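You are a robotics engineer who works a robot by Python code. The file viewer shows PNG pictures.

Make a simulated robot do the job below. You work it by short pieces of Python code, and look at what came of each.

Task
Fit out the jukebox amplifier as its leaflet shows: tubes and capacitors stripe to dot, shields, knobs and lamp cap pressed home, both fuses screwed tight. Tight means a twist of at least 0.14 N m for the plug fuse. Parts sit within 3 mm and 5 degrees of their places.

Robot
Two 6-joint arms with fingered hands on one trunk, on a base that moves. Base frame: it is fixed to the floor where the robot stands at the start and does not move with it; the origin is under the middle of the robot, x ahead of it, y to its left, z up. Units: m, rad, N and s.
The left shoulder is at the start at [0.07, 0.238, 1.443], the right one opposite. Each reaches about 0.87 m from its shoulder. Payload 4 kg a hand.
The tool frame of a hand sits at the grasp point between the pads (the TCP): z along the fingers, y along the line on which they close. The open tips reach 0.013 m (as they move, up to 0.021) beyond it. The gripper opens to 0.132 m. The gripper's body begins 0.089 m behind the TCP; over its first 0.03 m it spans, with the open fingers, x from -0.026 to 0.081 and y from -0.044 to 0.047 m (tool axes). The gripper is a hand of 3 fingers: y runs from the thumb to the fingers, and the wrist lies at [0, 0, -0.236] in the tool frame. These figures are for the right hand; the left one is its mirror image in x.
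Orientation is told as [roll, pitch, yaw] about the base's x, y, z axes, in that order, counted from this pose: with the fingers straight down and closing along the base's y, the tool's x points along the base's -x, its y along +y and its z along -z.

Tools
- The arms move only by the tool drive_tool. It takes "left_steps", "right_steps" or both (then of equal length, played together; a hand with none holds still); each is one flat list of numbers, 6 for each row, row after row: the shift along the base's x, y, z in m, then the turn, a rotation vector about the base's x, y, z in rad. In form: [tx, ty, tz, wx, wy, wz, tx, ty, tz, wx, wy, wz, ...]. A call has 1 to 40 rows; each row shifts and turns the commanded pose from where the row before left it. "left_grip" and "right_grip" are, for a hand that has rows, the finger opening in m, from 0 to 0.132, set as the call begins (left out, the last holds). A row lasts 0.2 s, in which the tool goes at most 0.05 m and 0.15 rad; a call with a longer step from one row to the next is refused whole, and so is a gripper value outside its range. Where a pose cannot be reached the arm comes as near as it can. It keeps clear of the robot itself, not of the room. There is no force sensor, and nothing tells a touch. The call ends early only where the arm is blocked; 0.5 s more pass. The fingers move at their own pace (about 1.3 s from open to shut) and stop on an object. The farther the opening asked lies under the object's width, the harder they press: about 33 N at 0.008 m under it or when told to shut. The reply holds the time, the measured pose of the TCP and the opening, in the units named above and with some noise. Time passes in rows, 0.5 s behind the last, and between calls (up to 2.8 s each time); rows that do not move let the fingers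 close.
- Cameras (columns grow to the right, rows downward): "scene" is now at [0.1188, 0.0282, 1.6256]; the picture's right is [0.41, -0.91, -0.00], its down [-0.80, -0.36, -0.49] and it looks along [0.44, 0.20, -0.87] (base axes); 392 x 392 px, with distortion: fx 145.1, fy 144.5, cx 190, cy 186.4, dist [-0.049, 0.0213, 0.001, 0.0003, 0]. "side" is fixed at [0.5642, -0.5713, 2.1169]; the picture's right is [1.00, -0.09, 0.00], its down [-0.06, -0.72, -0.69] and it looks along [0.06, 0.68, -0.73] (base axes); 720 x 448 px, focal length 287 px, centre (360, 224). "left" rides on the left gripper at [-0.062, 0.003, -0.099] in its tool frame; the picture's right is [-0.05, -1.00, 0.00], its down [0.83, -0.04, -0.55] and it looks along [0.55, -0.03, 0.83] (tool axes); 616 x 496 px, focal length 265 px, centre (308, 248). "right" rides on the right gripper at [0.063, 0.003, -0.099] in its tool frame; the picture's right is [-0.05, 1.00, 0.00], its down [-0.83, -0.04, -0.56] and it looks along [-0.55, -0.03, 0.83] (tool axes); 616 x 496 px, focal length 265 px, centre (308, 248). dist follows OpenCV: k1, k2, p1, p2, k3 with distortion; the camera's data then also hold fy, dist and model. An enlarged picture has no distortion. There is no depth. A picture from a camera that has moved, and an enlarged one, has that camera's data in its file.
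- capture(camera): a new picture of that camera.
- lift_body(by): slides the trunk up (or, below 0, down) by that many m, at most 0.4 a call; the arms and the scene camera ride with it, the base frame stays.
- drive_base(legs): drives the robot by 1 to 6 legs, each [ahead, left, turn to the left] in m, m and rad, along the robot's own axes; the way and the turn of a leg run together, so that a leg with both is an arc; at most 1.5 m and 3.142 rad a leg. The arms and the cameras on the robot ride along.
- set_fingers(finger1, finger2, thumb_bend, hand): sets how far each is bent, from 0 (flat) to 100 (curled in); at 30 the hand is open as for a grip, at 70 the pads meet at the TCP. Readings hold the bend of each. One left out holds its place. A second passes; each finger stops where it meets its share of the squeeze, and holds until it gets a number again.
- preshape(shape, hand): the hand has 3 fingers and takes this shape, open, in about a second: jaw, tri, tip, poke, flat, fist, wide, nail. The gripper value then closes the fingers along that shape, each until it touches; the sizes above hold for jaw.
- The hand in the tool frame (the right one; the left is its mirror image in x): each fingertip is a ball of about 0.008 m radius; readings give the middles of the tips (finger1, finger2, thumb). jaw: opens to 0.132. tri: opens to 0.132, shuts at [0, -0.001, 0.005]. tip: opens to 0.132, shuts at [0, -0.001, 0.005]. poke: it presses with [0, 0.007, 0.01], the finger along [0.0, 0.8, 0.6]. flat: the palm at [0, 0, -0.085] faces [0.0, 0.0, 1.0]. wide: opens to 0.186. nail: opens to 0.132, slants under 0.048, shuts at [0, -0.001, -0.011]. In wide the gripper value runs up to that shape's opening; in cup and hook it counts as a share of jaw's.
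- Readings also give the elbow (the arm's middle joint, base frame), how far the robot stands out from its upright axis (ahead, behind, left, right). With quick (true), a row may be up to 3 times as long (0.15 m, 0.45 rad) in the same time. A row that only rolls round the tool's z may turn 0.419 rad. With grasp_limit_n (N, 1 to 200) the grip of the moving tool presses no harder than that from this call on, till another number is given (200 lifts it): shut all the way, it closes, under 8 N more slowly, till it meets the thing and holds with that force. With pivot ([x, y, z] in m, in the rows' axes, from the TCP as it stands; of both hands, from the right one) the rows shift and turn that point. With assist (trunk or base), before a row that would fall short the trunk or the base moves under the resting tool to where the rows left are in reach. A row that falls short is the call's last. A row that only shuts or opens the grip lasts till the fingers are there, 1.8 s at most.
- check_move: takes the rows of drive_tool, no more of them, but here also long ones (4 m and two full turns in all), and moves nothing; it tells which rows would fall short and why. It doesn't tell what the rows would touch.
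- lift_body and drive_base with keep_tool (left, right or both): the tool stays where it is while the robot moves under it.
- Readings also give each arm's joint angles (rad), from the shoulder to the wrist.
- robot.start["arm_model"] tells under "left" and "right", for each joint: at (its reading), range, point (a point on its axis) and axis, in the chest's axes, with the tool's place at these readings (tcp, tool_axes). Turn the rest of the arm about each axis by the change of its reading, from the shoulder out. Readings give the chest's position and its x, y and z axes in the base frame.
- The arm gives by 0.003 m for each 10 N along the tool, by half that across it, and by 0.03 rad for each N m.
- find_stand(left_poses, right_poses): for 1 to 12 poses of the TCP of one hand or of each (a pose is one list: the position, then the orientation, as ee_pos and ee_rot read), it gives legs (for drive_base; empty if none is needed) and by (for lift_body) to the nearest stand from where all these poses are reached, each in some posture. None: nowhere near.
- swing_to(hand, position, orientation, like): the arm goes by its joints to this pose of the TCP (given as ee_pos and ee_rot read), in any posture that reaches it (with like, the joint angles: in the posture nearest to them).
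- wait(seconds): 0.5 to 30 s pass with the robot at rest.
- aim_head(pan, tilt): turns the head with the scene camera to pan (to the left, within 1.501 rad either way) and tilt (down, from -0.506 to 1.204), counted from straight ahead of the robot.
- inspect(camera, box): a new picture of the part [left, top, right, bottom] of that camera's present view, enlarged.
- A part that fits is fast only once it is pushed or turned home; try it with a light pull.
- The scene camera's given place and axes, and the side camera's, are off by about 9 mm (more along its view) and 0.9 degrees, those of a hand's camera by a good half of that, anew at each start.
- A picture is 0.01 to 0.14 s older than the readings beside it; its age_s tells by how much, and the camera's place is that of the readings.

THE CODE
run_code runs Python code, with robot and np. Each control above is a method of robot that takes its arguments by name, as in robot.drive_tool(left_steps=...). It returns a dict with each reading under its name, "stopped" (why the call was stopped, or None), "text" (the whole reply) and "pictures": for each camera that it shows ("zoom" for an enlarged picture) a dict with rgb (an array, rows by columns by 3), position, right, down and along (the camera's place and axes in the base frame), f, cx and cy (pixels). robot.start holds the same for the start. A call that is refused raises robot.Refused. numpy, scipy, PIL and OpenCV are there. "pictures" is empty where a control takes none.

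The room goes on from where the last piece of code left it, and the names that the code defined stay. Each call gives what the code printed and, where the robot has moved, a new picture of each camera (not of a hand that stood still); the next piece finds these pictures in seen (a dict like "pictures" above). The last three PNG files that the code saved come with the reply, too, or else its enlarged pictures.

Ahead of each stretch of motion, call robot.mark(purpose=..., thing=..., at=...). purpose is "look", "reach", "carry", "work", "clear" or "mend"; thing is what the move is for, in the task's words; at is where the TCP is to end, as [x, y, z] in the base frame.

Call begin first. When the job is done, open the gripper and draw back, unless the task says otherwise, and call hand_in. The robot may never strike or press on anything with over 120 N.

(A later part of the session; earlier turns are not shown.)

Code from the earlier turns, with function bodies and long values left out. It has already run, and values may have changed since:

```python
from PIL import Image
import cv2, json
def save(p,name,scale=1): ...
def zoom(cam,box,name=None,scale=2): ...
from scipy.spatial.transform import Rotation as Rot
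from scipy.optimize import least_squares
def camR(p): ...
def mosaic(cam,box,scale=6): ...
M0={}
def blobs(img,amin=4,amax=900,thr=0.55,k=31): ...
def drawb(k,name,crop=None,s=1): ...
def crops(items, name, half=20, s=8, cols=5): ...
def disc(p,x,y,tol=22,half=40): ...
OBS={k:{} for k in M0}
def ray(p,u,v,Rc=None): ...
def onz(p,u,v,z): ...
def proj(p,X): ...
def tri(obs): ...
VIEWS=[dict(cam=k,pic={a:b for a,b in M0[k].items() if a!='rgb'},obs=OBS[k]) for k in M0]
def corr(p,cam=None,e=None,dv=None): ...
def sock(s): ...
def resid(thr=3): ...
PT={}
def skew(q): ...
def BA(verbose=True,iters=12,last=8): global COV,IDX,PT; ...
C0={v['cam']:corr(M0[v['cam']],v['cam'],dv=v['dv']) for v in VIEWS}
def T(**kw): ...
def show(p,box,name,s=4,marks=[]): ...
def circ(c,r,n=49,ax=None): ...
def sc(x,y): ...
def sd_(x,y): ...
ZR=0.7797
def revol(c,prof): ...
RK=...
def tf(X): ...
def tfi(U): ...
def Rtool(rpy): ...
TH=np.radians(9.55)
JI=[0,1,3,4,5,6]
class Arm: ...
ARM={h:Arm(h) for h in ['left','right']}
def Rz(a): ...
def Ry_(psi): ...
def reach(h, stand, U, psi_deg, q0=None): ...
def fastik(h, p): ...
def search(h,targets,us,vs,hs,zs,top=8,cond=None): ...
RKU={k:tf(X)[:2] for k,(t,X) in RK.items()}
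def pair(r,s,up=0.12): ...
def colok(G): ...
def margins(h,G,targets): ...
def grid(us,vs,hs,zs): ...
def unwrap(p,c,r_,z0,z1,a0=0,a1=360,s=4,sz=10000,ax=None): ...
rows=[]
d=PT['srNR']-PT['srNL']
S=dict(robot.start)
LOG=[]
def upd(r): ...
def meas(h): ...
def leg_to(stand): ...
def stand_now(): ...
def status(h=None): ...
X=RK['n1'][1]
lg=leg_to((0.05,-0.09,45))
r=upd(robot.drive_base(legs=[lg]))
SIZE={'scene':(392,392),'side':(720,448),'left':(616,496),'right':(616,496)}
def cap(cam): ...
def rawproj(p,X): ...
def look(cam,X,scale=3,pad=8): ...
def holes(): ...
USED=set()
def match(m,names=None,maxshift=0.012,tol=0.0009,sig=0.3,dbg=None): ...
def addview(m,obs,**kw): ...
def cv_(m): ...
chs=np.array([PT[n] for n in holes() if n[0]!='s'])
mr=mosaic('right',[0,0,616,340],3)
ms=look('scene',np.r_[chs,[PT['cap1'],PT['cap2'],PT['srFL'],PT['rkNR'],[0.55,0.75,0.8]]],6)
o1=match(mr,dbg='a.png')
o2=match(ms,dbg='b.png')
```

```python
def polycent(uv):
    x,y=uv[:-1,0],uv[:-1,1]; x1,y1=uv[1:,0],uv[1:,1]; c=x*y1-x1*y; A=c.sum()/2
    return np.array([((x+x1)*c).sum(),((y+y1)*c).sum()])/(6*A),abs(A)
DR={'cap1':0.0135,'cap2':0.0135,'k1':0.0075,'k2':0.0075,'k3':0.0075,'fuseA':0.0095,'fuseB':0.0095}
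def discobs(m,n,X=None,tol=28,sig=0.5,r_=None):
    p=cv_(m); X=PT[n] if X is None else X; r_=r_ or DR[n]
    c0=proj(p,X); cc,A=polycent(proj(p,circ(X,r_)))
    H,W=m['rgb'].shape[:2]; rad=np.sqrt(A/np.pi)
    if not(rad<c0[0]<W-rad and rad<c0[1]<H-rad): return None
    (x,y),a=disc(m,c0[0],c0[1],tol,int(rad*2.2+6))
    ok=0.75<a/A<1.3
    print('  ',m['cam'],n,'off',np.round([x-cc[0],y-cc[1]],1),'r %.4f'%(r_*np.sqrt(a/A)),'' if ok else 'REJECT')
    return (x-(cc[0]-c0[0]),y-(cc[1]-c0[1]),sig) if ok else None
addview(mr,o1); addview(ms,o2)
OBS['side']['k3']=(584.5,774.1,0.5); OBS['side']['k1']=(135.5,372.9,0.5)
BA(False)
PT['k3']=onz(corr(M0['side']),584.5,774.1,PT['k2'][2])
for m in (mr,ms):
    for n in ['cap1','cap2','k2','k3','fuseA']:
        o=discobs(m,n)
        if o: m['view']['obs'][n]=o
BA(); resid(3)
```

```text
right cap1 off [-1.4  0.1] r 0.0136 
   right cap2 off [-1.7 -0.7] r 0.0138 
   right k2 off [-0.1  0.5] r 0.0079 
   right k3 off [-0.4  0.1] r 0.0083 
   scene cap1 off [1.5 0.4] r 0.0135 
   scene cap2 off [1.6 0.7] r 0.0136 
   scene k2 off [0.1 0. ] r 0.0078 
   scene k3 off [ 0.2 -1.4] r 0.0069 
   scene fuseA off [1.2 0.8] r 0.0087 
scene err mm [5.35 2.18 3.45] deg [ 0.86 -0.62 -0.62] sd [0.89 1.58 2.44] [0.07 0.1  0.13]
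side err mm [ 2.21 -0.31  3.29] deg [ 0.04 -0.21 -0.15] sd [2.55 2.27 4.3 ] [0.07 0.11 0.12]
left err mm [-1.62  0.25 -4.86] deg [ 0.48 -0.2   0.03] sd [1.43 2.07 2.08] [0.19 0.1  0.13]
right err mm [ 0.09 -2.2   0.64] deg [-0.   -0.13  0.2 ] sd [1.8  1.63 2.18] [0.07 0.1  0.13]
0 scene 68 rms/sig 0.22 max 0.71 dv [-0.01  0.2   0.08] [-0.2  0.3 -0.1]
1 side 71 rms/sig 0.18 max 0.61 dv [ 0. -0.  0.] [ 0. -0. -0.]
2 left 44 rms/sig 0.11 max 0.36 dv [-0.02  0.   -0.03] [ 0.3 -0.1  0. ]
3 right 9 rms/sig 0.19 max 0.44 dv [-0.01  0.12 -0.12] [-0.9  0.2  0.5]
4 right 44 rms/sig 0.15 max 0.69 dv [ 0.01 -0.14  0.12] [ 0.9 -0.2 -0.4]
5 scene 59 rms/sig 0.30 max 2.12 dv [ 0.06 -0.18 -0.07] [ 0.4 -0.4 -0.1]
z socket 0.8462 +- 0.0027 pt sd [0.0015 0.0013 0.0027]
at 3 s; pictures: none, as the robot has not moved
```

```python
from scipy.spatial.transform import Slerp
CMD={h:meas(h) for h in ['left','right']}
def RT(psi,tilt=None):
    R=Ry_(np.radians(psi)+TH)
    return R if tilt is None else Rot.from_rotvec(tilt).as_matrix()@R
def plan(h,wps,vmax=0.045,wmax=0.135,a0=0.012,a1=0.008,vend=None,blend=0.04,start=None):
    """wps: list of (pos, R or None[, vmax of the stretch before it]) in the base frame -> poses, one per row"""
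    p0,Rs=start or CMD[h]; P=[np.array(p0)]; Rr=[Rs]; V=[]
    for w in wps: P.append(np.array(w[0],float)); Rr.append(w[1]); V.append(w[2] if len(w)>2 else vmax)
    L=np.r_[0,np.cumsum([max(np.linalg.norm(P[i+1]-P[i]),1e-6) for i in range(len(P)-1)])]
    if Rr[-1] is None: Rr[-1]=[R for R in Rr if R is not None][-1]
    ki=[i for i,R in enumerate(Rr) if R is not None]; sl=Slerp(L[ki],Rot.from_matrix([Rr[i] for i in ki]))
    s=np.unique(np.concatenate([np.linspace(L[i],L[i+1],80) for i in range(len(P)-1)])); PP=np.array(P)
    X=np.stack([np.interp(s,L,PP[:,k]) for k in range(3)],1)
    for i in range(1,len(P)-1):
        b=blend[i-1] if isinstance(blend,(list,tuple)) else blend
        b=min(b,(L[i]-L[i-1])*(0.5 if i>1 else 0.9),(L[i+1]-L[i])*(0.5 if i<len(P)-2 else 0.9))
        if b<1e-4: continue
        m=np.abs(s-L[i])<b; t=((s[m]-L[i])/b+1)[:,None]/2
        A=PP[i]-(PP[i]-PP[i-1])/(L[i]-L[i-1])*b; Bq=PP[i]+(PP[i+1]-PP[i])/(L[i+1]-L[i])*b
        X[m]=(1-t)**2*A+2*t*(1-t)*PP[i]+t**2*Bq
    RR=sl(s); dl=np.linalg.norm(np.diff(X,axis=0),axis=1); da=(RR[1:]*RR[:-1].inv()).magnitude()
    seg=np.clip(np.searchsorted(L,(s[1:]+s[:-1])/2)-1,0,len(V)-1)
    d=np.maximum(np.maximum(dl,da*vmax/wmax),1e-9)
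    lim=np.minimum(vmax,np.array(V)[seg]*d/np.maximum(dl,1e-9))
    v=np.r_[a0*0.3,np.minimum(lim[:-1],lim[1:]),(vend or a1*0.3)]
    for i in range(len(d)): v[i+1]=min(v[i+1],np.sqrt(v[i]**2+2*a0*d[i]))
    for i in range(len(d)-1,-1,-1): v[i]=min(v[i],np.sqrt(v[i+1]**2+2*a1*d[i]))
    t=np.r_[0,np.cumsum(d/((v[1:]+v[:-1])/2))]; n=int(np.ceil(t[-1]-1e-6))
    ss=np.clip(np.interp(np.linspace(0,t[-1],n+1)[1:],t,s),s[0],s[-1])
    Xs=np.stack([np.interp(ss,s,X[:,k]) for k in range(3)],1)
    return list(zip(Xs,sl(ss).as_matrix()))
def rows_of(h,poses,start=None):
    p,R=start or CMD[h]; out=[]
    for p2,R2 in poses:
        out+=list(p2-p)+list(Rot.from_matrix(R2@R.T).as_rotvec()); p,R=p2,R2
    return [float(x) for x in out]
def chest():
    return np.array(S['chest position'],float),Rz(S['robot x, y, heading'][2])
def ikpath(h,poses,q0=None,ch=None,verbose=True):
    c,Rb=ch or chest(); q=np.array(S[h+'_joint angles'] if q0 is None else q0,float); mm=np.full(6,9.); em=0; Q=[]
    for p,R in poses:
        q,e=ARM[h].ik(Rb.T@(p-c),Rb.T@R,q,lim=False); mm=np.minimum(mm,ARM[h].margin(q)); em=max(em,e); Q.append(q)
    if verbose: print('rows',len(poses),'joint margins',np.round(mm,2),'ik err %.4f'%em,'q end',np.round(q[JI],2))
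    return mm,em,Q
def go(h,poses,grip=None,check=True,**kw):
    mm,em,Q=ikpath(h,poses)
    if check and (mm.min()<0.0 or em>0.002): raise RuntimeError('out of reach')
    for i in range(0,len(poses),40):
        part=poses[i:i+40]; a={h+'_steps':rows_of(h,part)}
        if grip is not None and i==0: a[h+'_grip']=float(grip)
        r=upd(robot.drive_tool(**a,**kw)); CMD[h]=part[-1]
        if r.get('stopped'): print(r['text']); break
    rep(h); return r
def rep(h):
    p,R=meas(h); pc,Rc=CMD[h]
    print(h,'U',tf(p),'meas-cmd mm',np.round(tf(p-pc)*1000,1),'deg',np.round(np.degrees(tf(Rot.from_matrix(R@Rc.T).as_rotvec())),2),'w',S[h+'_gripper_width'],'chest z',S['chest position'][2],'t',S['clock'])
def mark(purpose,thing,at): robot.mark(purpose=purpose,thing=thing,at=[round(float(x),4) for x in at])
def lattice():
    a=np.arctan2(*(PT['rkNL']-PT['rkNR'])[[1,0]]); e1=-np.array([np.cos(a),np.sin(a),0]); e2=np.array([-e1[1],e1[0],0])
    d=PT['cap2']-PT['cap1']; print('lattice',np.degrees(a),d@e1/2,-d@e2)
    c=(PT['cap1']+PT['cap2'])/2; zr=(PT['rkNL'][2]+PT['rkNR'][2])/2
    return {r_+str(i):np.r_[(c+e1*0.07*(i-1)+e2*0.035*sg)[:2],zr] for r_,sg in (('n',-1),('f',1)) for i in range(4)},a
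RP,RANG=lattice()
for k in RP: print(k,tf(RP[k]),RKU[k])
tgt=RP['n1']+[0,0,0.14]
mark('reach','rectifier tube',RP['n1']+[0,0,0.08])
ps=plan('right',[(tgt+[0,0,0.05],RT(-20)),(tgt,RT(-20))])
r=go('right',ps,grip=0.048); print(S['right_fingertips'],S['right_bend'])
```

```text
lattice 112.01169473884985 0.06994792396601807 0.07215386412705774
n0 [ 0.739  -0.2211  0.7798] [ 0.7369 -0.2212]
n1 [ 0.7541 -0.2895  0.7798] [ 0.7511 -0.2895]
n2 [ 0.7692 -0.3578  0.7798] [ 0.7663 -0.3581]
n3 [ 0.7843 -0.4262  0.7798] [ 0.7818 -0.4264]
f0 [ 0.8073 -0.206   0.7798] [ 0.8067 -0.206 ]
f1 [ 0.8224 -0.2744  0.7798] [ 0.8222 -0.2742]
f2 [ 0.8375 -0.3427  0.7798] [ 0.8372 -0.3428]
f3 [ 0.8526 -0.4111  0.7798] [ 0.8517 -0.4103]
rows 14 joint margins [0.89 1.31 0.59 1.62 0.32 1.77] ik err 0.0000 q end [-0.05  0.97  1.13  1.03 -1.28 -0.82]
right U [ 0.7531 -0.2913  0.9214] meas-cmd mm [-1.  -1.8  1.6] deg [-0.29  0.04  0.08] w 0.0464 chest z 1.4412 t 6.5
[[0.012, 0.032, 0.0062], [-0.012, 0.0322, 0.0059], [0.0004, -0.0327, 0.0038]] [56.0, 56.0, 56.0]
at 7 s; pictures: scene, right, side
```

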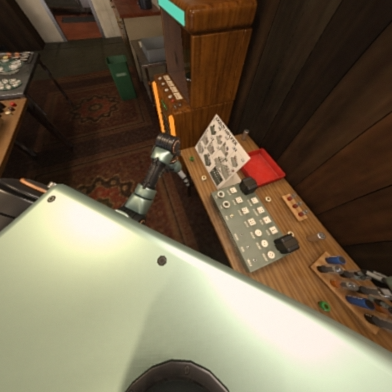

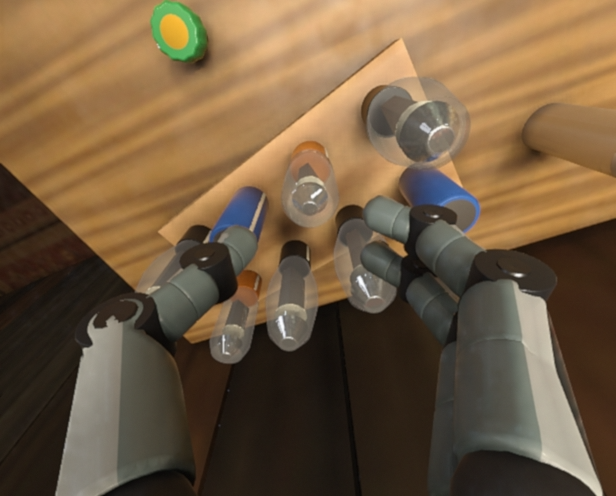

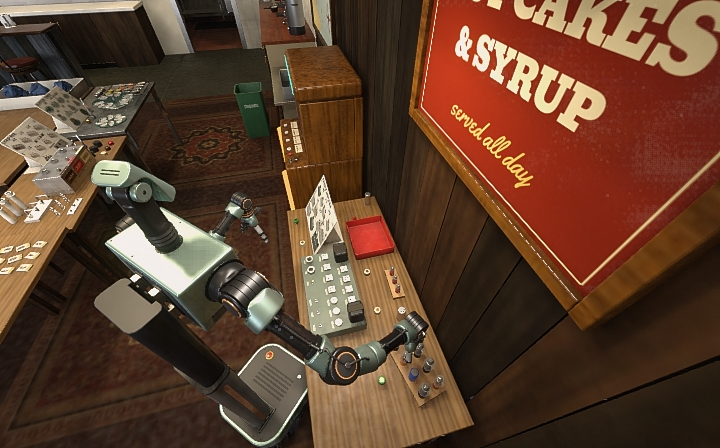

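```python
m2=mosaic('right',[130,0,560,370],3)
p=corr(m2)
pt,Rt=meas('right')
def tool(X): return np.asarray(X)@Rt.T+pt
def sphere_outline(p,c,r_):
    d=c-p['position']; D=np.linalg.norm(d); d=d/D; a=np.cross(d,[0.3,0.5,0.8]); a/=np.linalg.norm(a); b=np.cross(d,a)
    return circ(c-d*r_*r_/D,r_*np.sqrt(1-r_*r_/D**2),ax=np.array([a,b,d]).T)
mk=[(sphere_outline(p,tool(f),0.008),(255,0,255)) for f in S['right_fingertips']]
for k in ['n0','n1','f1','f2','f3']:
    X=RP[k]+(np.array([-0.001*np.cos(RANG-np.pi/2),-0.001*np.sin(RANG-np.pi/2),0]) if k[0]=='n' else np.array([0.001*np.cos(RANG-np.pi/2),0.001*np.sin(RANG-np.pi/2),0]))
    mk+=[circ(X,0.016),circ(X+[0,0,0.026],0.016),X+[0,0,0.115 if RK[k][0]=='out' else 0.098]]
mk+=[PT['rkNL'],PT['rkNR'],PT['fuseA']]
H,W=m2['rgb'].shape[:2]; show(p,[0,0,W,H],'a.png',1.3,mk)
pr=corr(dict(seen['right'],cam='right'))
for nm,u,v,x in [('f PIP',512,265,0.023),('f DIP',432,212,0.022),('t PIP',108,316,0.012),('t DIP',205,255,0.011)]:
    o=Rt.T@(pr['position']-pt); d=Rt.T@ray(pr,u,v); print(nm,o+d*(x-o[0])/d[0])
```

```text
f PIP [ 0.023   0.0493 -0.0465]
f DIP [ 0.022   0.0426 -0.0148]
t PIP [ 0.012  -0.0552 -0.0477]
t DIP [ 0.011  -0.0382 -0.0187]
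at 7 s; pictures: a.png
```

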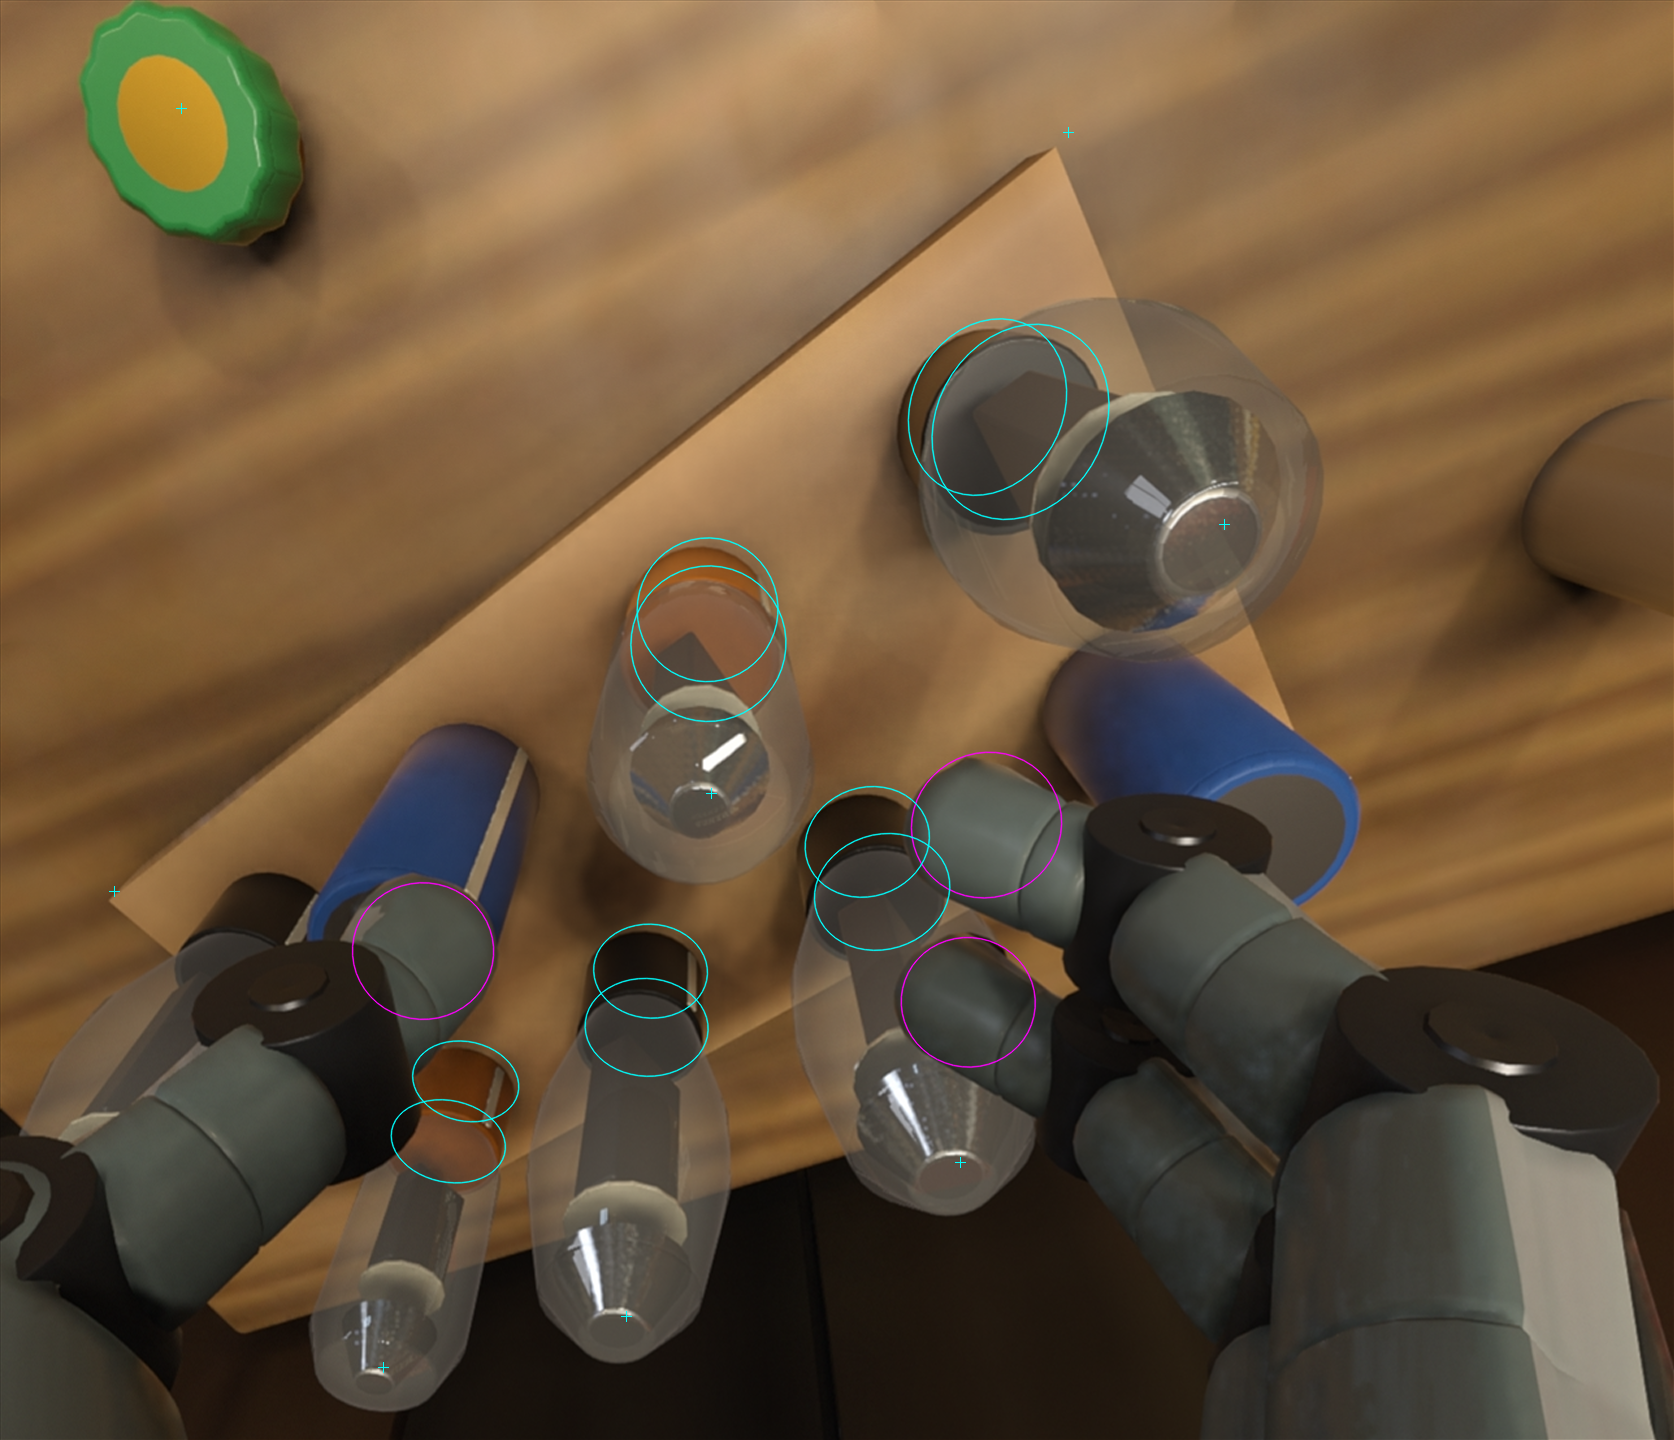

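```python
def d13(x,y,s=1.0): return (x/1.3,y/1.3,s)
addview(m2,{'rkNL':d13(1056,147,0.7),'rkNR':d13(109,901,0.7),'tn0':d13(1209,544,1.5),'tn1':d13(700,805,1.5),'tf1':d13(950,1174,1.5),'tf2':d13(616,1329,1.5),'tf3':d13(374,1382,1.5)})
o=discobs(m2,'fuseA',r_=0.0087); m2['view']['obs']['fuseA']=o
for n,a,b in [('n0',(418,352),(252,179)),('n1',(719,409),(402,476)),('n3',(1423,392),(775,1059)),('f1',(688,102),(675,306)),('f2',(1011,115),(856,588)),('f3',(1283,180),(1028,914))]:
    OBS['scene']['t'+n]=(*sc(*a),0.7); OBS['side']['t'+n]=(*sd_(*b),0.7)
mr['view']['obs'].update({'tn0':(538,450,1.5),'tf1':(290,538,1.5),'tf2':(65,443,1.5),'rkNL':(728,367,1.),'srNR':(852,822,1.)})
del mr['view']['obs']['srNR']
BA(); resid(2.5)
def lattice():
    a=np.arctan2(*(PT['rkNL']-PT['rkNR'])[[1,0]]); e1=-np.array([np.cos(a),np.sin(a),0]); e2=np.array([-e1[1],e1[0],0])
    c=(PT['cap1']+PT['cap2'])/2; zr=(PT['rkNL'][2]+PT['rkNR'][2])/2
    return {r_+str(i):np.r_[(c+e1*0.07*(i-1)+e2*0.036*sg)[:2],zr] for r_,sg in (('n',-1),('f',1)) for i in range(4)},a
RP,RANG=lattice()
for k in RP: print(k,tf(RP[k]),tf(PT['t'+k]) if 't'+k in PT else '')
print(np.degrees(RANG),tf(PT['cap1']),tf(PT['cap2']))
def campose_tool(m,h):
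    # tool pose that goes with the refined view
    p0=m['view']['pic']; p1=corr(p0); p2=cv_(m); pt,Rt=meas(h)
    D=camR(p2).T@camR(p1); return p2['position']+D@(pt-p1['position']),D@Rt
pt2,Rt2=campose_tool(m2,'right'); print('tool',tf(pt2),np.degrees(Rot.from_matrix(Rt2@RT(-20).T).as_rotvec()))
p=cv_(m2); pt,Rt=pt2,Rt2
mk=[(sphere_outline(p,tool(f),0.008),(255,0,255)) for f in S['right_fingertips']]
for k in ['n0','n1','f1','f2','f3']:
    X=RP[k]; mk+=[circ(X,0.016),circ(X+[0,0,0.026],0.016),X+[0,0,0.115 if RK[k][0]=='out' else 0.098]]
mk+=[circ(RP['n1']+[0,0,0.09],0.0165),circ(RP['n1']+[0,0,0.05],0.0165)]
show(p,[230,200,1000,900],'a.png',2,mk)
```

```text
right fuseA off [-5.4  9.1] r 0.0083 
scene err mm [5.19 2.38 3.23] deg [ 0.87 -0.49 -0.45] sd [0.86 1.45 2.14] [0.07 0.07 0.08]
side err mm [0.07 1.12 2.11] deg [ 0.04 -0.07  0.  ] sd [1.77 2.06 2.03] [0.06 0.08 0.07]
left err mm [ 0.28  0.02 -5.66] deg [ 0.51 -0.3   0.2 ] sd [0.78 1.52 2.01] [0.19 0.08 0.08]
right err mm [-0.98 -3.24 -0.74] deg [ 0.03 -0.21  0.36] sd [0.62 1.32 1.91] [0.07 0.06 0.07]
0 scene 74 rms/sig 0.33 max 2.00 dv [-0.03  0.16  0.05] [-0.1  0.4 -0. ]
1 side 77 rms/sig 0.25 max 1.10 dv [0. 0. 0.] [ 0. -0.  0.]
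2 left 44 rms/sig 0.11 max 0.33 dv [ 0.    0.   -0.03] [ 0.4 -0.2  0.1]
3 right 9 rms/sig 0.36 max 0.97 dv [-0.04  0.21 -0.12] [-1.7  0.   0.6]
4 right 48 rms/sig 0.64 max 5.31 dv [ 0.   -0.04  0.  ] [ 0.9 -0.6 -0.3]
5 scene 59 rms/sig 0.31 max 2.23 dv [ 0.08 -0.13 -0.04] [ 0.2 -0.5 -0.1]
6 right 8 rms/sig 0.58 max 1.14 dv [ 0.03 -0.2   0.12] [0.8 0.5 0. ]
z socket 0.8468 +- 0.0023 pt sd [0.0007 0.0006 0.0023]
4 right tn0 [538 450] [-2.3  8. ]
n0 [ 0.737  -0.2238  0.7805] [ 0.7371 -0.2238  0.8957]
n1 [ 0.7519 -0.2922  0.7805] [ 0.7512 -0.292   0.8801]
n2 [ 0.7667 -0.3606  0.7805] 
n3 [ 0.7816 -0.429   0.7805] [ 0.7818 -0.4289  0.8961]
f0 [ 0.8074 -0.2085  0.7805] 
f1 [ 0.8222 -0.2769  0.7805] [ 0.8223 -0.277   0.896 ]
f2 [ 0.8371 -0.3453  0.7805] [ 0.8374 -0.3455  0.896 ]
f3 [ 0.8519 -0.4137  0.7805] [ 0.8511 -0.4132  0.8804]
111.80606040892545 [ 0.8074 -0.2086  0.8569] [ 0.7667 -0.3605  0.8569]
tool [ 0.753  -0.2911  0.9211] [-0.2585  0.0368  0.0934]
at 7 s; pictures: a.png
```

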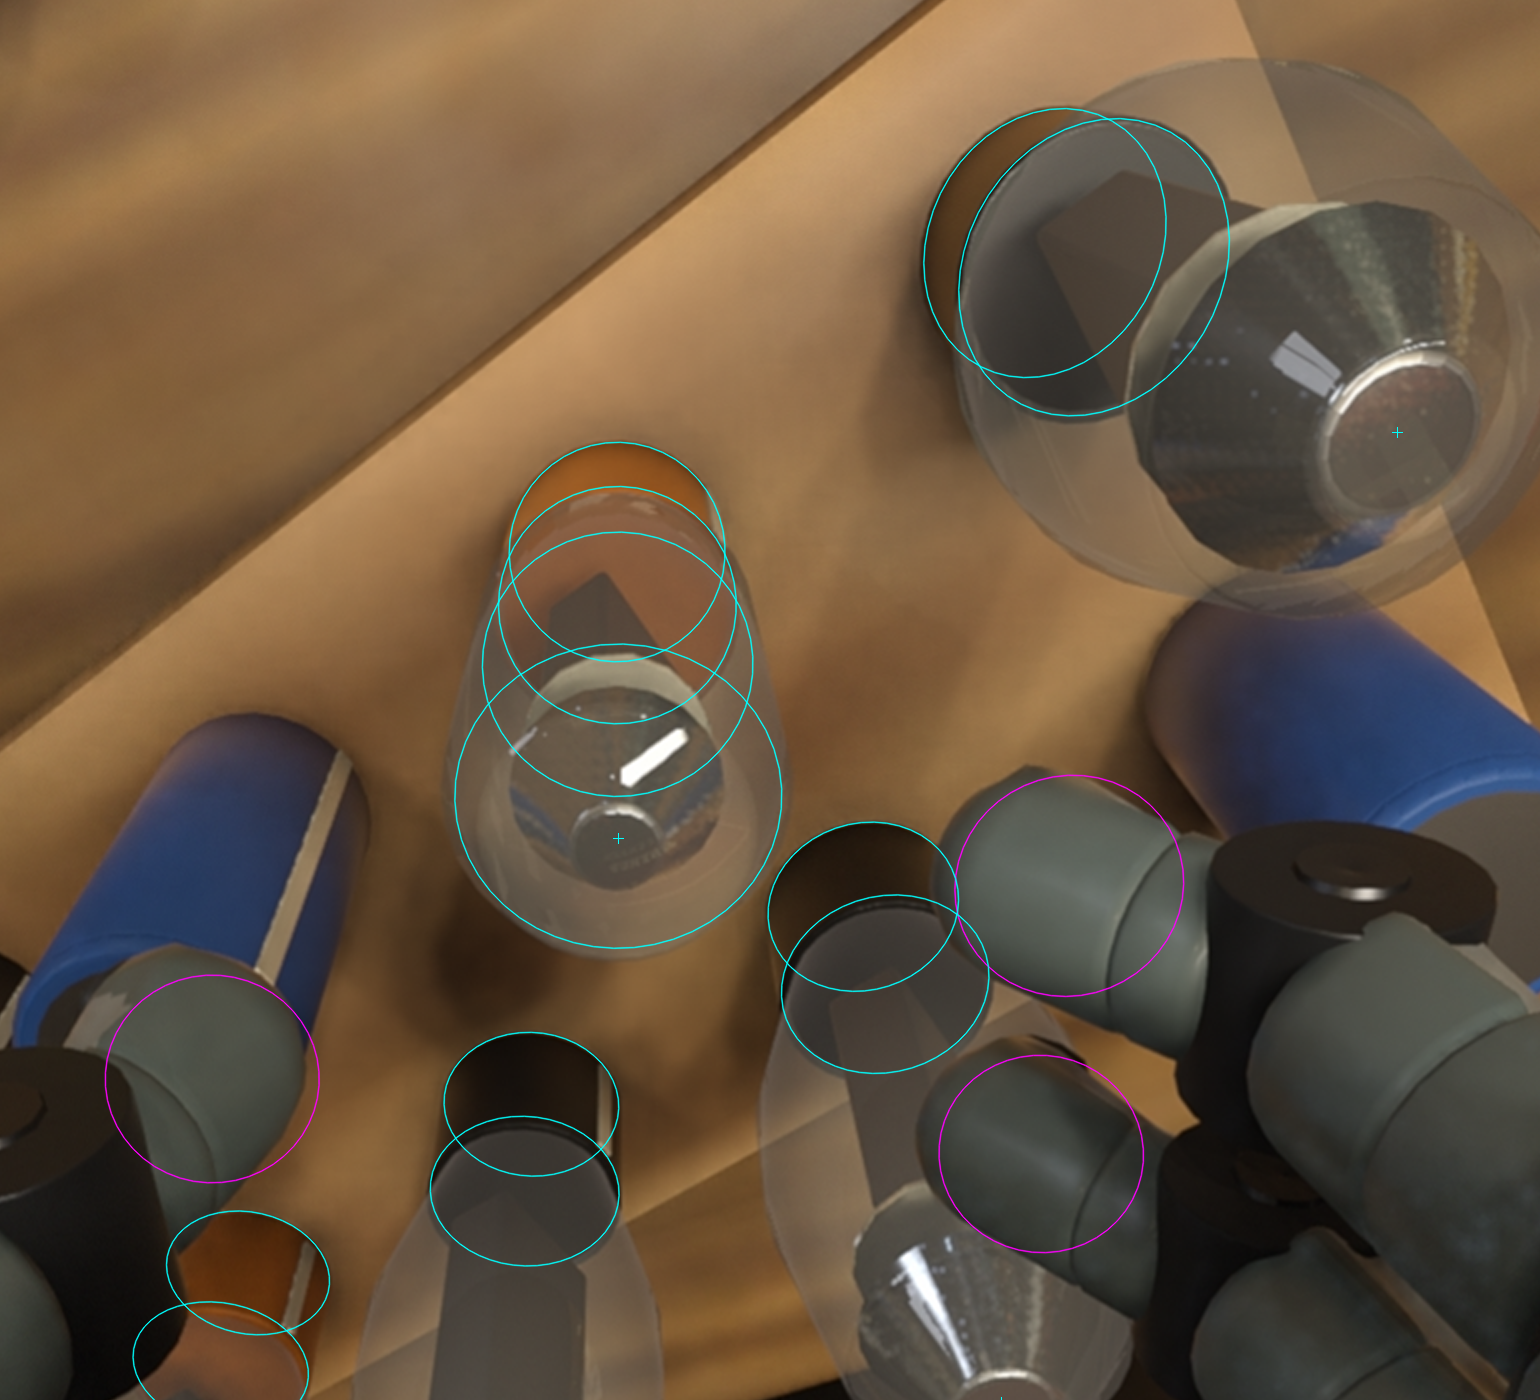

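```python
mr['view']['obs'].pop('tn0',None)
PROF={'out':[(0.016,0),(0.016,0.027),(0.0235,0.055),(0.0235,0.075),(0.0165,0.108),(0.007,0.118)],'rect':[(0.016,0),(0.016,0.026),(0.0175,0.04),(0.0175,0.092),(0.009,0.102)],'cap':[(0.017,0),(0.017,0.076)],
'pre':[(0.0125,0),(0.0125,0.062),(0.006,0.07)],'shield':[(0.0175,0),(0.0175,0.089)],'fuse':[(0.018,0),(0.018,0.022)],'knob':[(0.015,0),(0.015,0.023)]}
def hand_spheres(h,w):
    yt=w/2+0.008; f=np.clip((yt-0.032)/0.042,-0.6,1)
    yd=yt+0.0095-0.0155*f; yp=0.052+0.004*f
    J=np.array([[yt,0.005,0.008],[yd,-0.016-0.0025*f,0.0108],[yp,-0.047-0.003*f,0.0128],[0.033,-0.097,0.012]])
    ch=[J[0]]
    for i in range(3):
        for t in np.linspace(0,1,5)[1:]:
            q=J[i]*(1-t)+J[i+1]*t
            if t<1: q[2]=[0.0085,0.0095,0.0105][i]
            ch.append(q)
    sp=[]
    for x,sg in [(0.012,1),(-0.012,1),(0,-1)]: sp+=[[x,sg*c[0],c[1],c[2]] for c in ch]
    for x in (-0.012,0.012):
        for y in (-0.03,0,0.03): sp.append([x,y,-0.101,0.016])
    for x in (0.04,0.055,0.069):
        for y in (-0.008,0.012): sp.append([x,y,-0.103,0.014])
    sp=np.array(sp)
    if h=='left': sp[:,0]*=-1
    return sp
def dist_rev(X,c,prof):
    r_=np.linalg.norm(X[:,:2]-c[:2],axis=1); z=X[:,2]-c[2]
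    pts=[(0,prof[0][1])]+list(prof)+[(0,prof[-1][1])]; d=np.full(len(X),9.); Q=np.c_[r_,z]
    for a,b in zip(pts[:-1],pts[1:]):
        a=np.array(a);b=np.array(b); t=np.clip((Q-a)@(b-a)/((b-a)@(b-a)),0,1); d=np.minimum(d,np.linalg.norm(Q-a-t[:,None]*(b-a),axis=1))
    pz=np.array(prof); ins=(z>pz[0,1])&(z<pz[-1,1])&(r_<np.interp(z,pz[:,1],pz[:,0]))
    return np.where(ins,-d,d)
def dist_box(X,lo,hi):
    U=X@Rz(TH); d=np.maximum(np.array(lo)-U,U-np.array(hi)); return np.linalg.norm(np.maximum(d,0),axis=1)+np.minimum(d.max(1),0)
def sockpos(s):
    if s[0] in 'OR': return sock(s)
    if s[0]=='F': return (PT[s+'_n']+PT[s+'_f'])/2
    return np.mean([PT[s+'_'+n] for n in ['nl','nr','fl','fr']],0)
OFFU=tf(sockpos('O3'))-[0.5086,0.1768,0.8454]; print('offset',OFFU)
BOX={'trafoR':([0.557,-0.089,0.8],[0.631,-0.014,0.909]),'trafoL':([0.556,0.266,0.8],[0.632,0.342,0.909]),'chassis':([0.376,-0.103,0.76],[0.641,0.355,0.831]),'wall':([0.945,-2,0],[2,2,3]),'table':([0.328,-0.572,0.72],[0.942,0.822,0.76]),'tray':([0.68,0.312,0.76],[0.916,0.58,0.81])}
OBJ={k:(RK[k][0],RP[k]) for k in RK}
OBJ['shA']=('shield',np.r_[np.mean([PT[n] for n in PT if n.startswith('shA')],0)[:2],0.761]); OBJ['shB']=('shield',tfi([0.811,-0.091,0.761])); OBJ['shC']=('shield',tfi([0.875,0.755,0.761]))
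def leaflet_d(X):
    U=X@Rz(TH); n1=np.array([-0.264,0,0.152])/np.hypot(0.264,0.152); n2=np.array([0.264,0,0.04])/np.hypot(0.264,0.04); top=np.array([0.601,0,1.026])
    return np.maximum.reduce([(U-top)@n1,(U-top)@n2,U[:,2]-1.026,0.383-U[:,1],U[:,1]-0.808])
def clear_pts(X,rad,skip=(),objs=None):
    best=(9,None)
    for k,(t,c) in (objs or OBJ).items():
        if k in skip: continue
        d=(dist_rev(X,c,PROF[t])-rad).min()
        if d<best[0]: best=(d,k)
    for k,(lo,hi) in BOX.items():
        if k in skip: continue
        d=(dist_box(X,np.array(lo)+OFFU,np.array(hi)+OFFU)-rad).min()
        if d<best[0]: best=(d,k)
    d=(leaflet_d(X)-rad).min()
    if d<best[0]: best=(d,'leaflet')
    return best
def clear(h,p,R,w,skip=(),objs=None):
    sp=hand_spheres(h,w); return clear_pts(sp[:,:3]@R.T+p,sp[:,3],skip,objs)
def clear_col(h,p,psi,w,skip=(),objs=None,up=0.06):
    return min((clear(h,p+[0,0,dz],RT(psi),w,skip,objs) for dz in np.arange(0,up,0.006)),key=lambda t:t[0])
for psi in range(-100,60,10):
    a=clear_col('right',RP['n1']+[0,0,0.08],psi,0.046,['n1']); b=clear_col('right',sockpos('R1')+[0,0,0.08],psi+77.7,0.046)
    print(psi,'%.4f %s'%a,'| place %d %.4f %s'%(psi+78,*b))
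```

```text
offset [ 0.002  -0.0014  0.0014]
-100 -0.0001 f1 | place -22 0.0161 trafoL
-90 -0.0011 f1 | place -12 0.0165 trafoL
-80 0.0017 f1 | place -2 0.0177 trafoL
-70 -0.0003 f1 | place 8 0.0169 trafoL
-60 -0.0010 f1 | place 18 0.0162 trafoL
-50 0.0013 f1 | place 28 0.0163 trafoL
-40 0.0056 f1 | place 38 0.0174 trafoL
-30 0.0065 n0 | place 48 0.0193 trafoL
-20 0.0012 n0 | place 58 0.0221 trafoL
-10 -0.0021 n0 | place 68 0.0256 trafoL
0 -0.0028 n0 | place 78 0.0299 trafoL
10 -0.0000 n0 | place 88 0.0348 trafoL
20 -0.0020 n0 | place 98 0.0401 trafoL
30 -0.0027 n0 | place 108 0.0385 trafoL
40 -0.0006 n0 | place 118 0.0337 trafoL
50 0.0039 n0 | place 128 0.0293 trafoL
at 7 s; pictures: none, as the robot has not moved
```

```python
CMD['right']=(pt2,Rt2)
def grip(h,w,lim=None):
    kw={} if lim is None else {'grasp_limit_n':lim}
    r=upd(robot.drive_tool(**{h+'_steps':[0.]*6,h+'_grip':float(w)},**kw)); rep(h); print('tips',S[h+'_fingertips'],S[h+'_bend']); return r
c=np.r_[(RP['n1'][:2]+PT['tn1'][:2])/2,RP['n1'][2]]
g=c+[0,0,0.080]
mark('reach','rectifier tube',g)
ps=plan('right',[(g+[0,0,0.035],RT(-33)),(g,RT(-33),0.02)],blend=0.01)
r=go('right',ps,grip=0.046)
r=grip('right',0.0,20)
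```

```text
rows 7 joint margins [1.1  1.23 0.86 1.83 0.72 2.21] ik err 0.0000 q end [ 0.08  0.82  0.89  0.9  -1.2  -0.73]
right U [ 0.7501 -0.2903  0.8602] meas-cmd mm [-1.4  1.8 -0.3] deg [-0.05  0.03 -0.33] w 0.0444 chest z 1.4412 t 8.3
right U [ 0.7505 -0.2903  0.8598] meas-cmd mm [-1.   1.7 -0.7] deg [-0.05  0.03 -0.27] w 0.0266 chest z 1.4411 t 9.4
tips [[0.0117, 0.0196, 0.0051], [-0.0117, 0.0217, 0.0052], [0.0002, -0.0219, 0.0038]] [63.0, 62.0, 62.0]
at 9 s; pictures: scene, right, side
```

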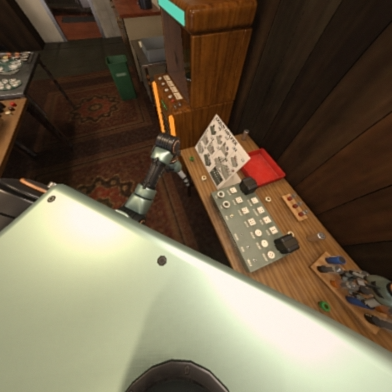

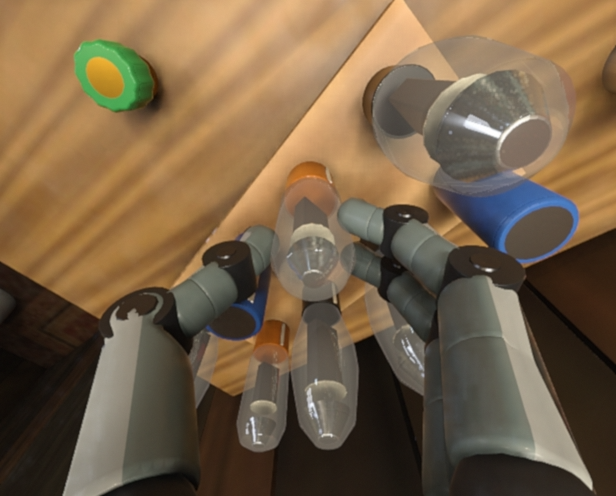

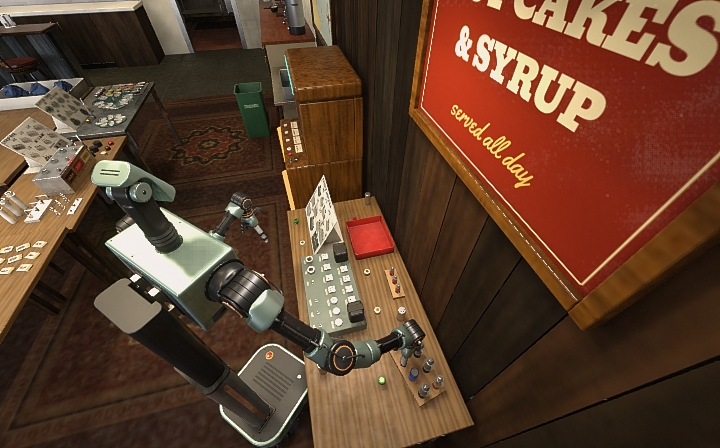

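```python
m3=mosaic('right',[60,0,600,460],3)
p=corr(m3); pt,Rt=meas('right')
mk=[(sphere_outline(p,tool(f),0.008),(255,0,255)) for f in S['right_fingertips']]
for k in ['n0','n1','f2','f3']:
    X=RP[k]; mk+=[circ(X,0.016),circ(X+[0,0,0.026],0.016),PT['t'+k]]
mk+=[PT['rkNL'],PT['fuseA'],PT['cap1'],PT['cap2']]
H,W=m3['rgb'].shape[:2]; show(p,[0,0,W,H],'a.png',1,mk)
h3=mosaic('right',[258,152,360,305],6); save(h3,'b.png',1.5)
```

```text
at 9 s; pictures: a.png, b.png
```

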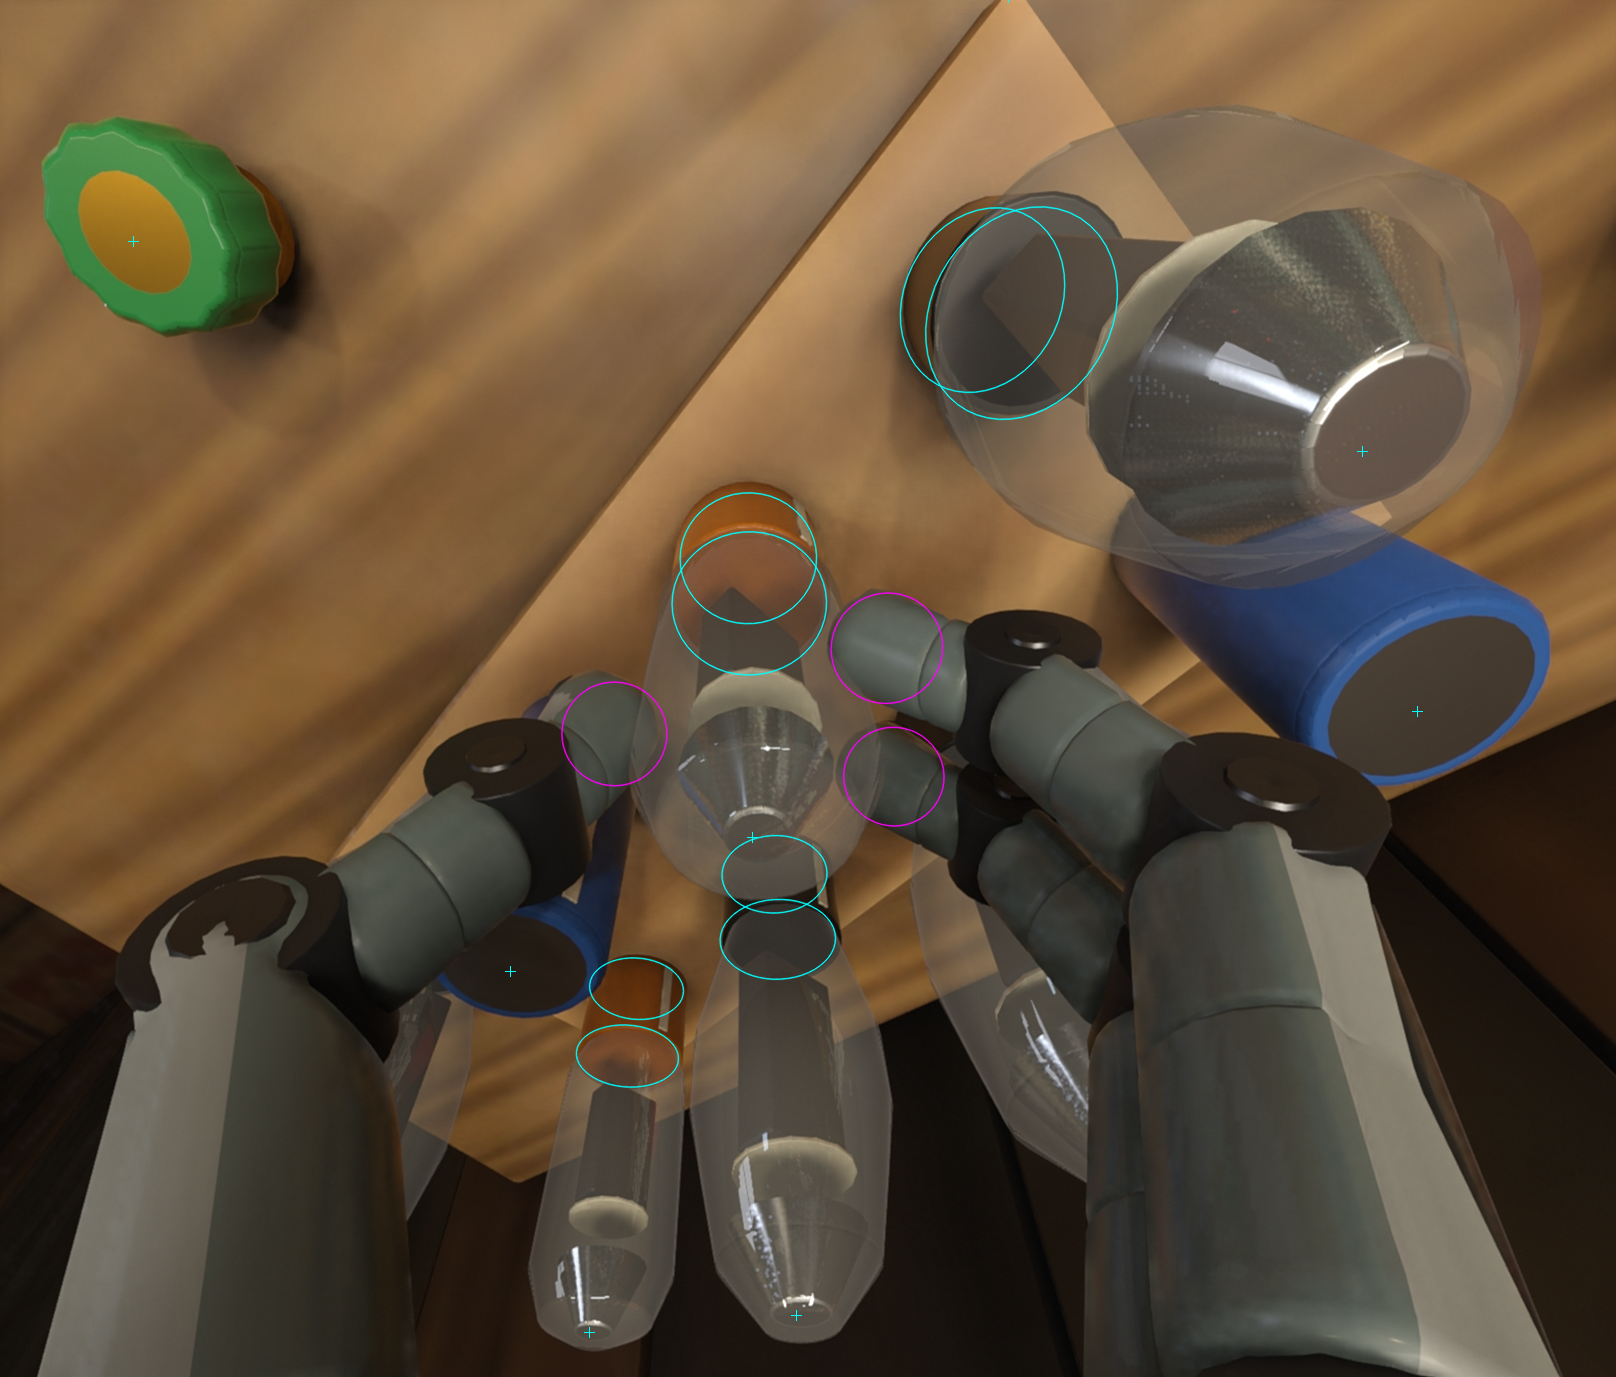

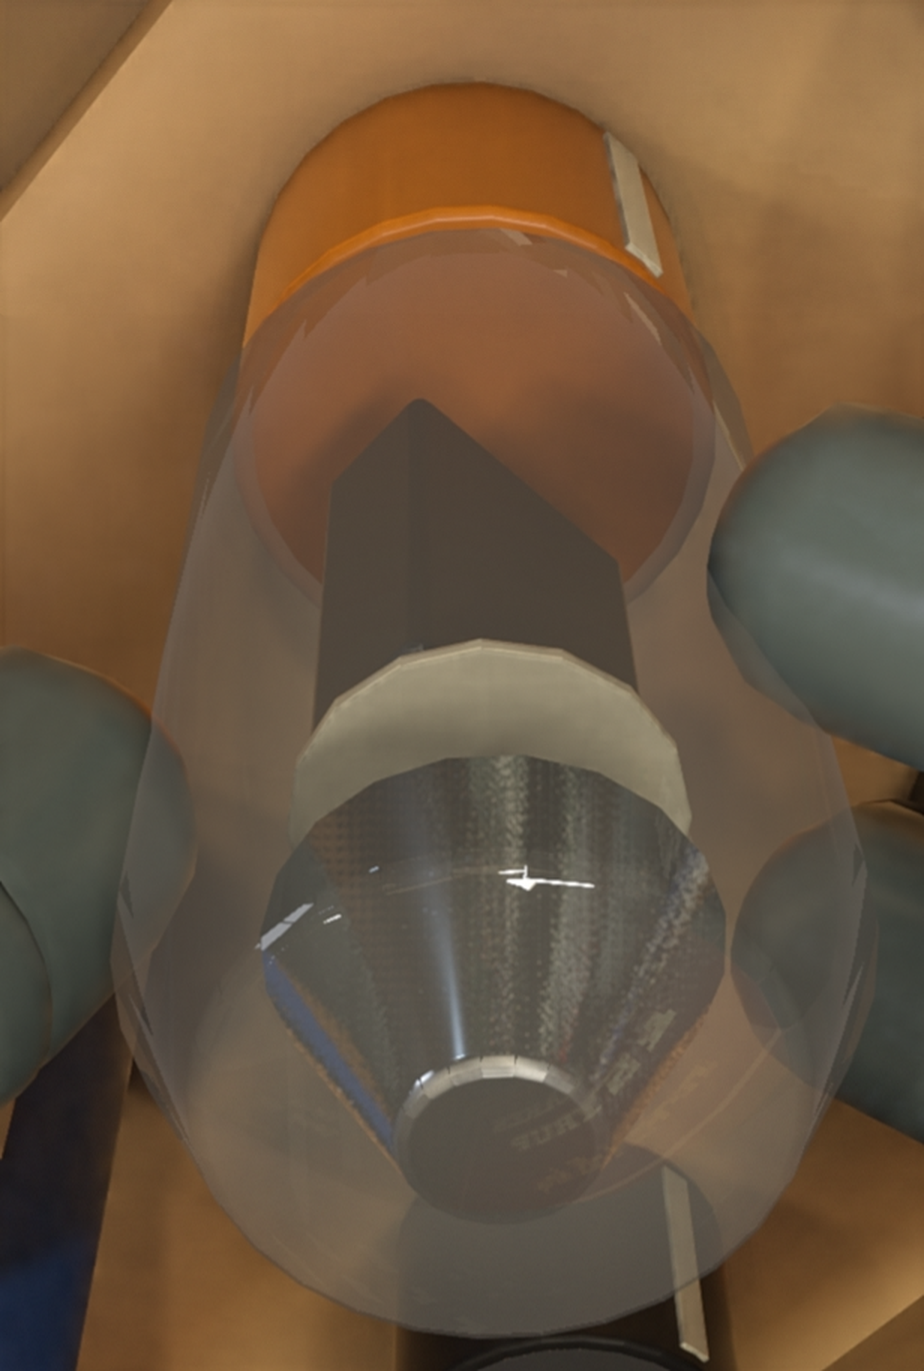

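```python
DR.update(fuseA=0.0085,fuseB=0.0085,cap1=0.0136,cap2=0.0136,k1=0.008,k2=0.008,k3=0.008)
addview(m3,{'tn0':(1392,422,4),'tf2':(801,1312,2),'tf3':(593,1331,2),'rkFR':(518,1183,1.5)})
m2['view']['obs']['rkFR']=d13(243,1333,1.5); OBS['side']['rkFR']=(1000.2,1249.8,0.5)
for n in ['fuseA','cap1']:
    o=discobs(m3,n); 
    if o: m3['view']['obs'][n]=o
BA(); resid(2.5)
RP,RANG=lattice(); print(np.degrees(RANG))
pt3,Rt3=campose_tool(m3,'right'); print(tf(pt3),tf(RP['n1']),tf(PT['tn1']))
h3['view']=m3['view']; p=cv_(h3); pt,Rt=pt3,Rt3
X=RP['n1']
mk=[(sphere_outline(p,tool(f),0.008),(255,0,255)) for f in S['right_fingertips']]+[circ(X,0.016),circ(X+[0,0,0.026],0.016),X+[0,0,0.0995]]
a=RANG; mk.append((X+np.array([[0.0163*np.cos(a),0.0163*np.sin(a),z] for z in (0.002,0.024)]),(255,0,0)))
H,W=h3['rgb'].shape[:2]; show(p,[0,0,W,H],'a.png',1.5,mk)
```

```text
right fuseA off [4.8 3.7] r 0.0078 
   right cap1 off [ 10.8 -10.8] r 0.0139 
scene err mm [5.52 2.15 3.15] deg [ 0.85 -0.54 -0.49] sd [0.85 1.44 2.13] [0.06 0.07 0.07]
side err mm [0.89 0.87 2.61] deg [ 0.04 -0.12 -0.02] sd [1.71 2.04 1.93] [0.06 0.07 0.07]
left err mm [-0.17  0.2  -5.48] deg [ 0.48 -0.26  0.16] sd [0.72 1.51 2.  ] [0.19 0.08 0.08]
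right err mm [-0.66 -2.93 -0.47] deg [ 0.07 -0.19  0.38] sd [0.53 1.29 1.9 ] [0.07 0.05 0.07]
0 scene 74 rms/sig 0.34 max 2.12 dv [-0.03  0.15  0.09] [-0.1  0.4 -0.1]
1 side 78 rms/sig 1.82 max 17.70 dv [0. 0. 0.] [ 0. -0. -0.]
2 left 44 rms/sig 0.11 max 0.35 dv [-0.    0.   -0.03] [ 0.3 -0.2  0.1]
3 right 9 rms/sig 0.26 max 0.81 dv [-0.09  0.15 -0.18] [-1.8 -0.1  0.1]
4 right 47 rms/sig 0.37 max 2.07 dv [-0.02 -0.11  0.12] [ 0.6 -0.3 -1.2]
5 scene 59 rms/sig 0.31 max 2.28 dv [ 0.09 -0.13 -0.08] [ 0.3 -0.5  0. ]
6 right 9 rms/sig 7.97 max 32.62 dv [ 0.26 -0.3   0.26] [ 0.9  1.7 -1.4]
7 right 6 rms/sig 11.18 max 34.48 dv [-0.15  0.23 -0.2 ] [ 0.3 -1.5  2.7]
z socket 0.8468 +- 0.0023 pt sd [0.0006 0.0006 0.0023]
1 side rkFR [1000.2 1249.8] [-6.6  8.7]
6 right rkFR [ 186.9 1025.4] [ 49.1 -11.5]
7 right tn0 [1392  422] [-15.8  17.4]
7 right rkFR [ 518 1183] [24.7 51.9]
111.877451790321
[ 0.7504 -0.2906  0.8601] [ 0.7515 -0.2914  0.7798] [ 0.7515 -0.2913  0.8801]
at 9 s; pictures: a.png
```

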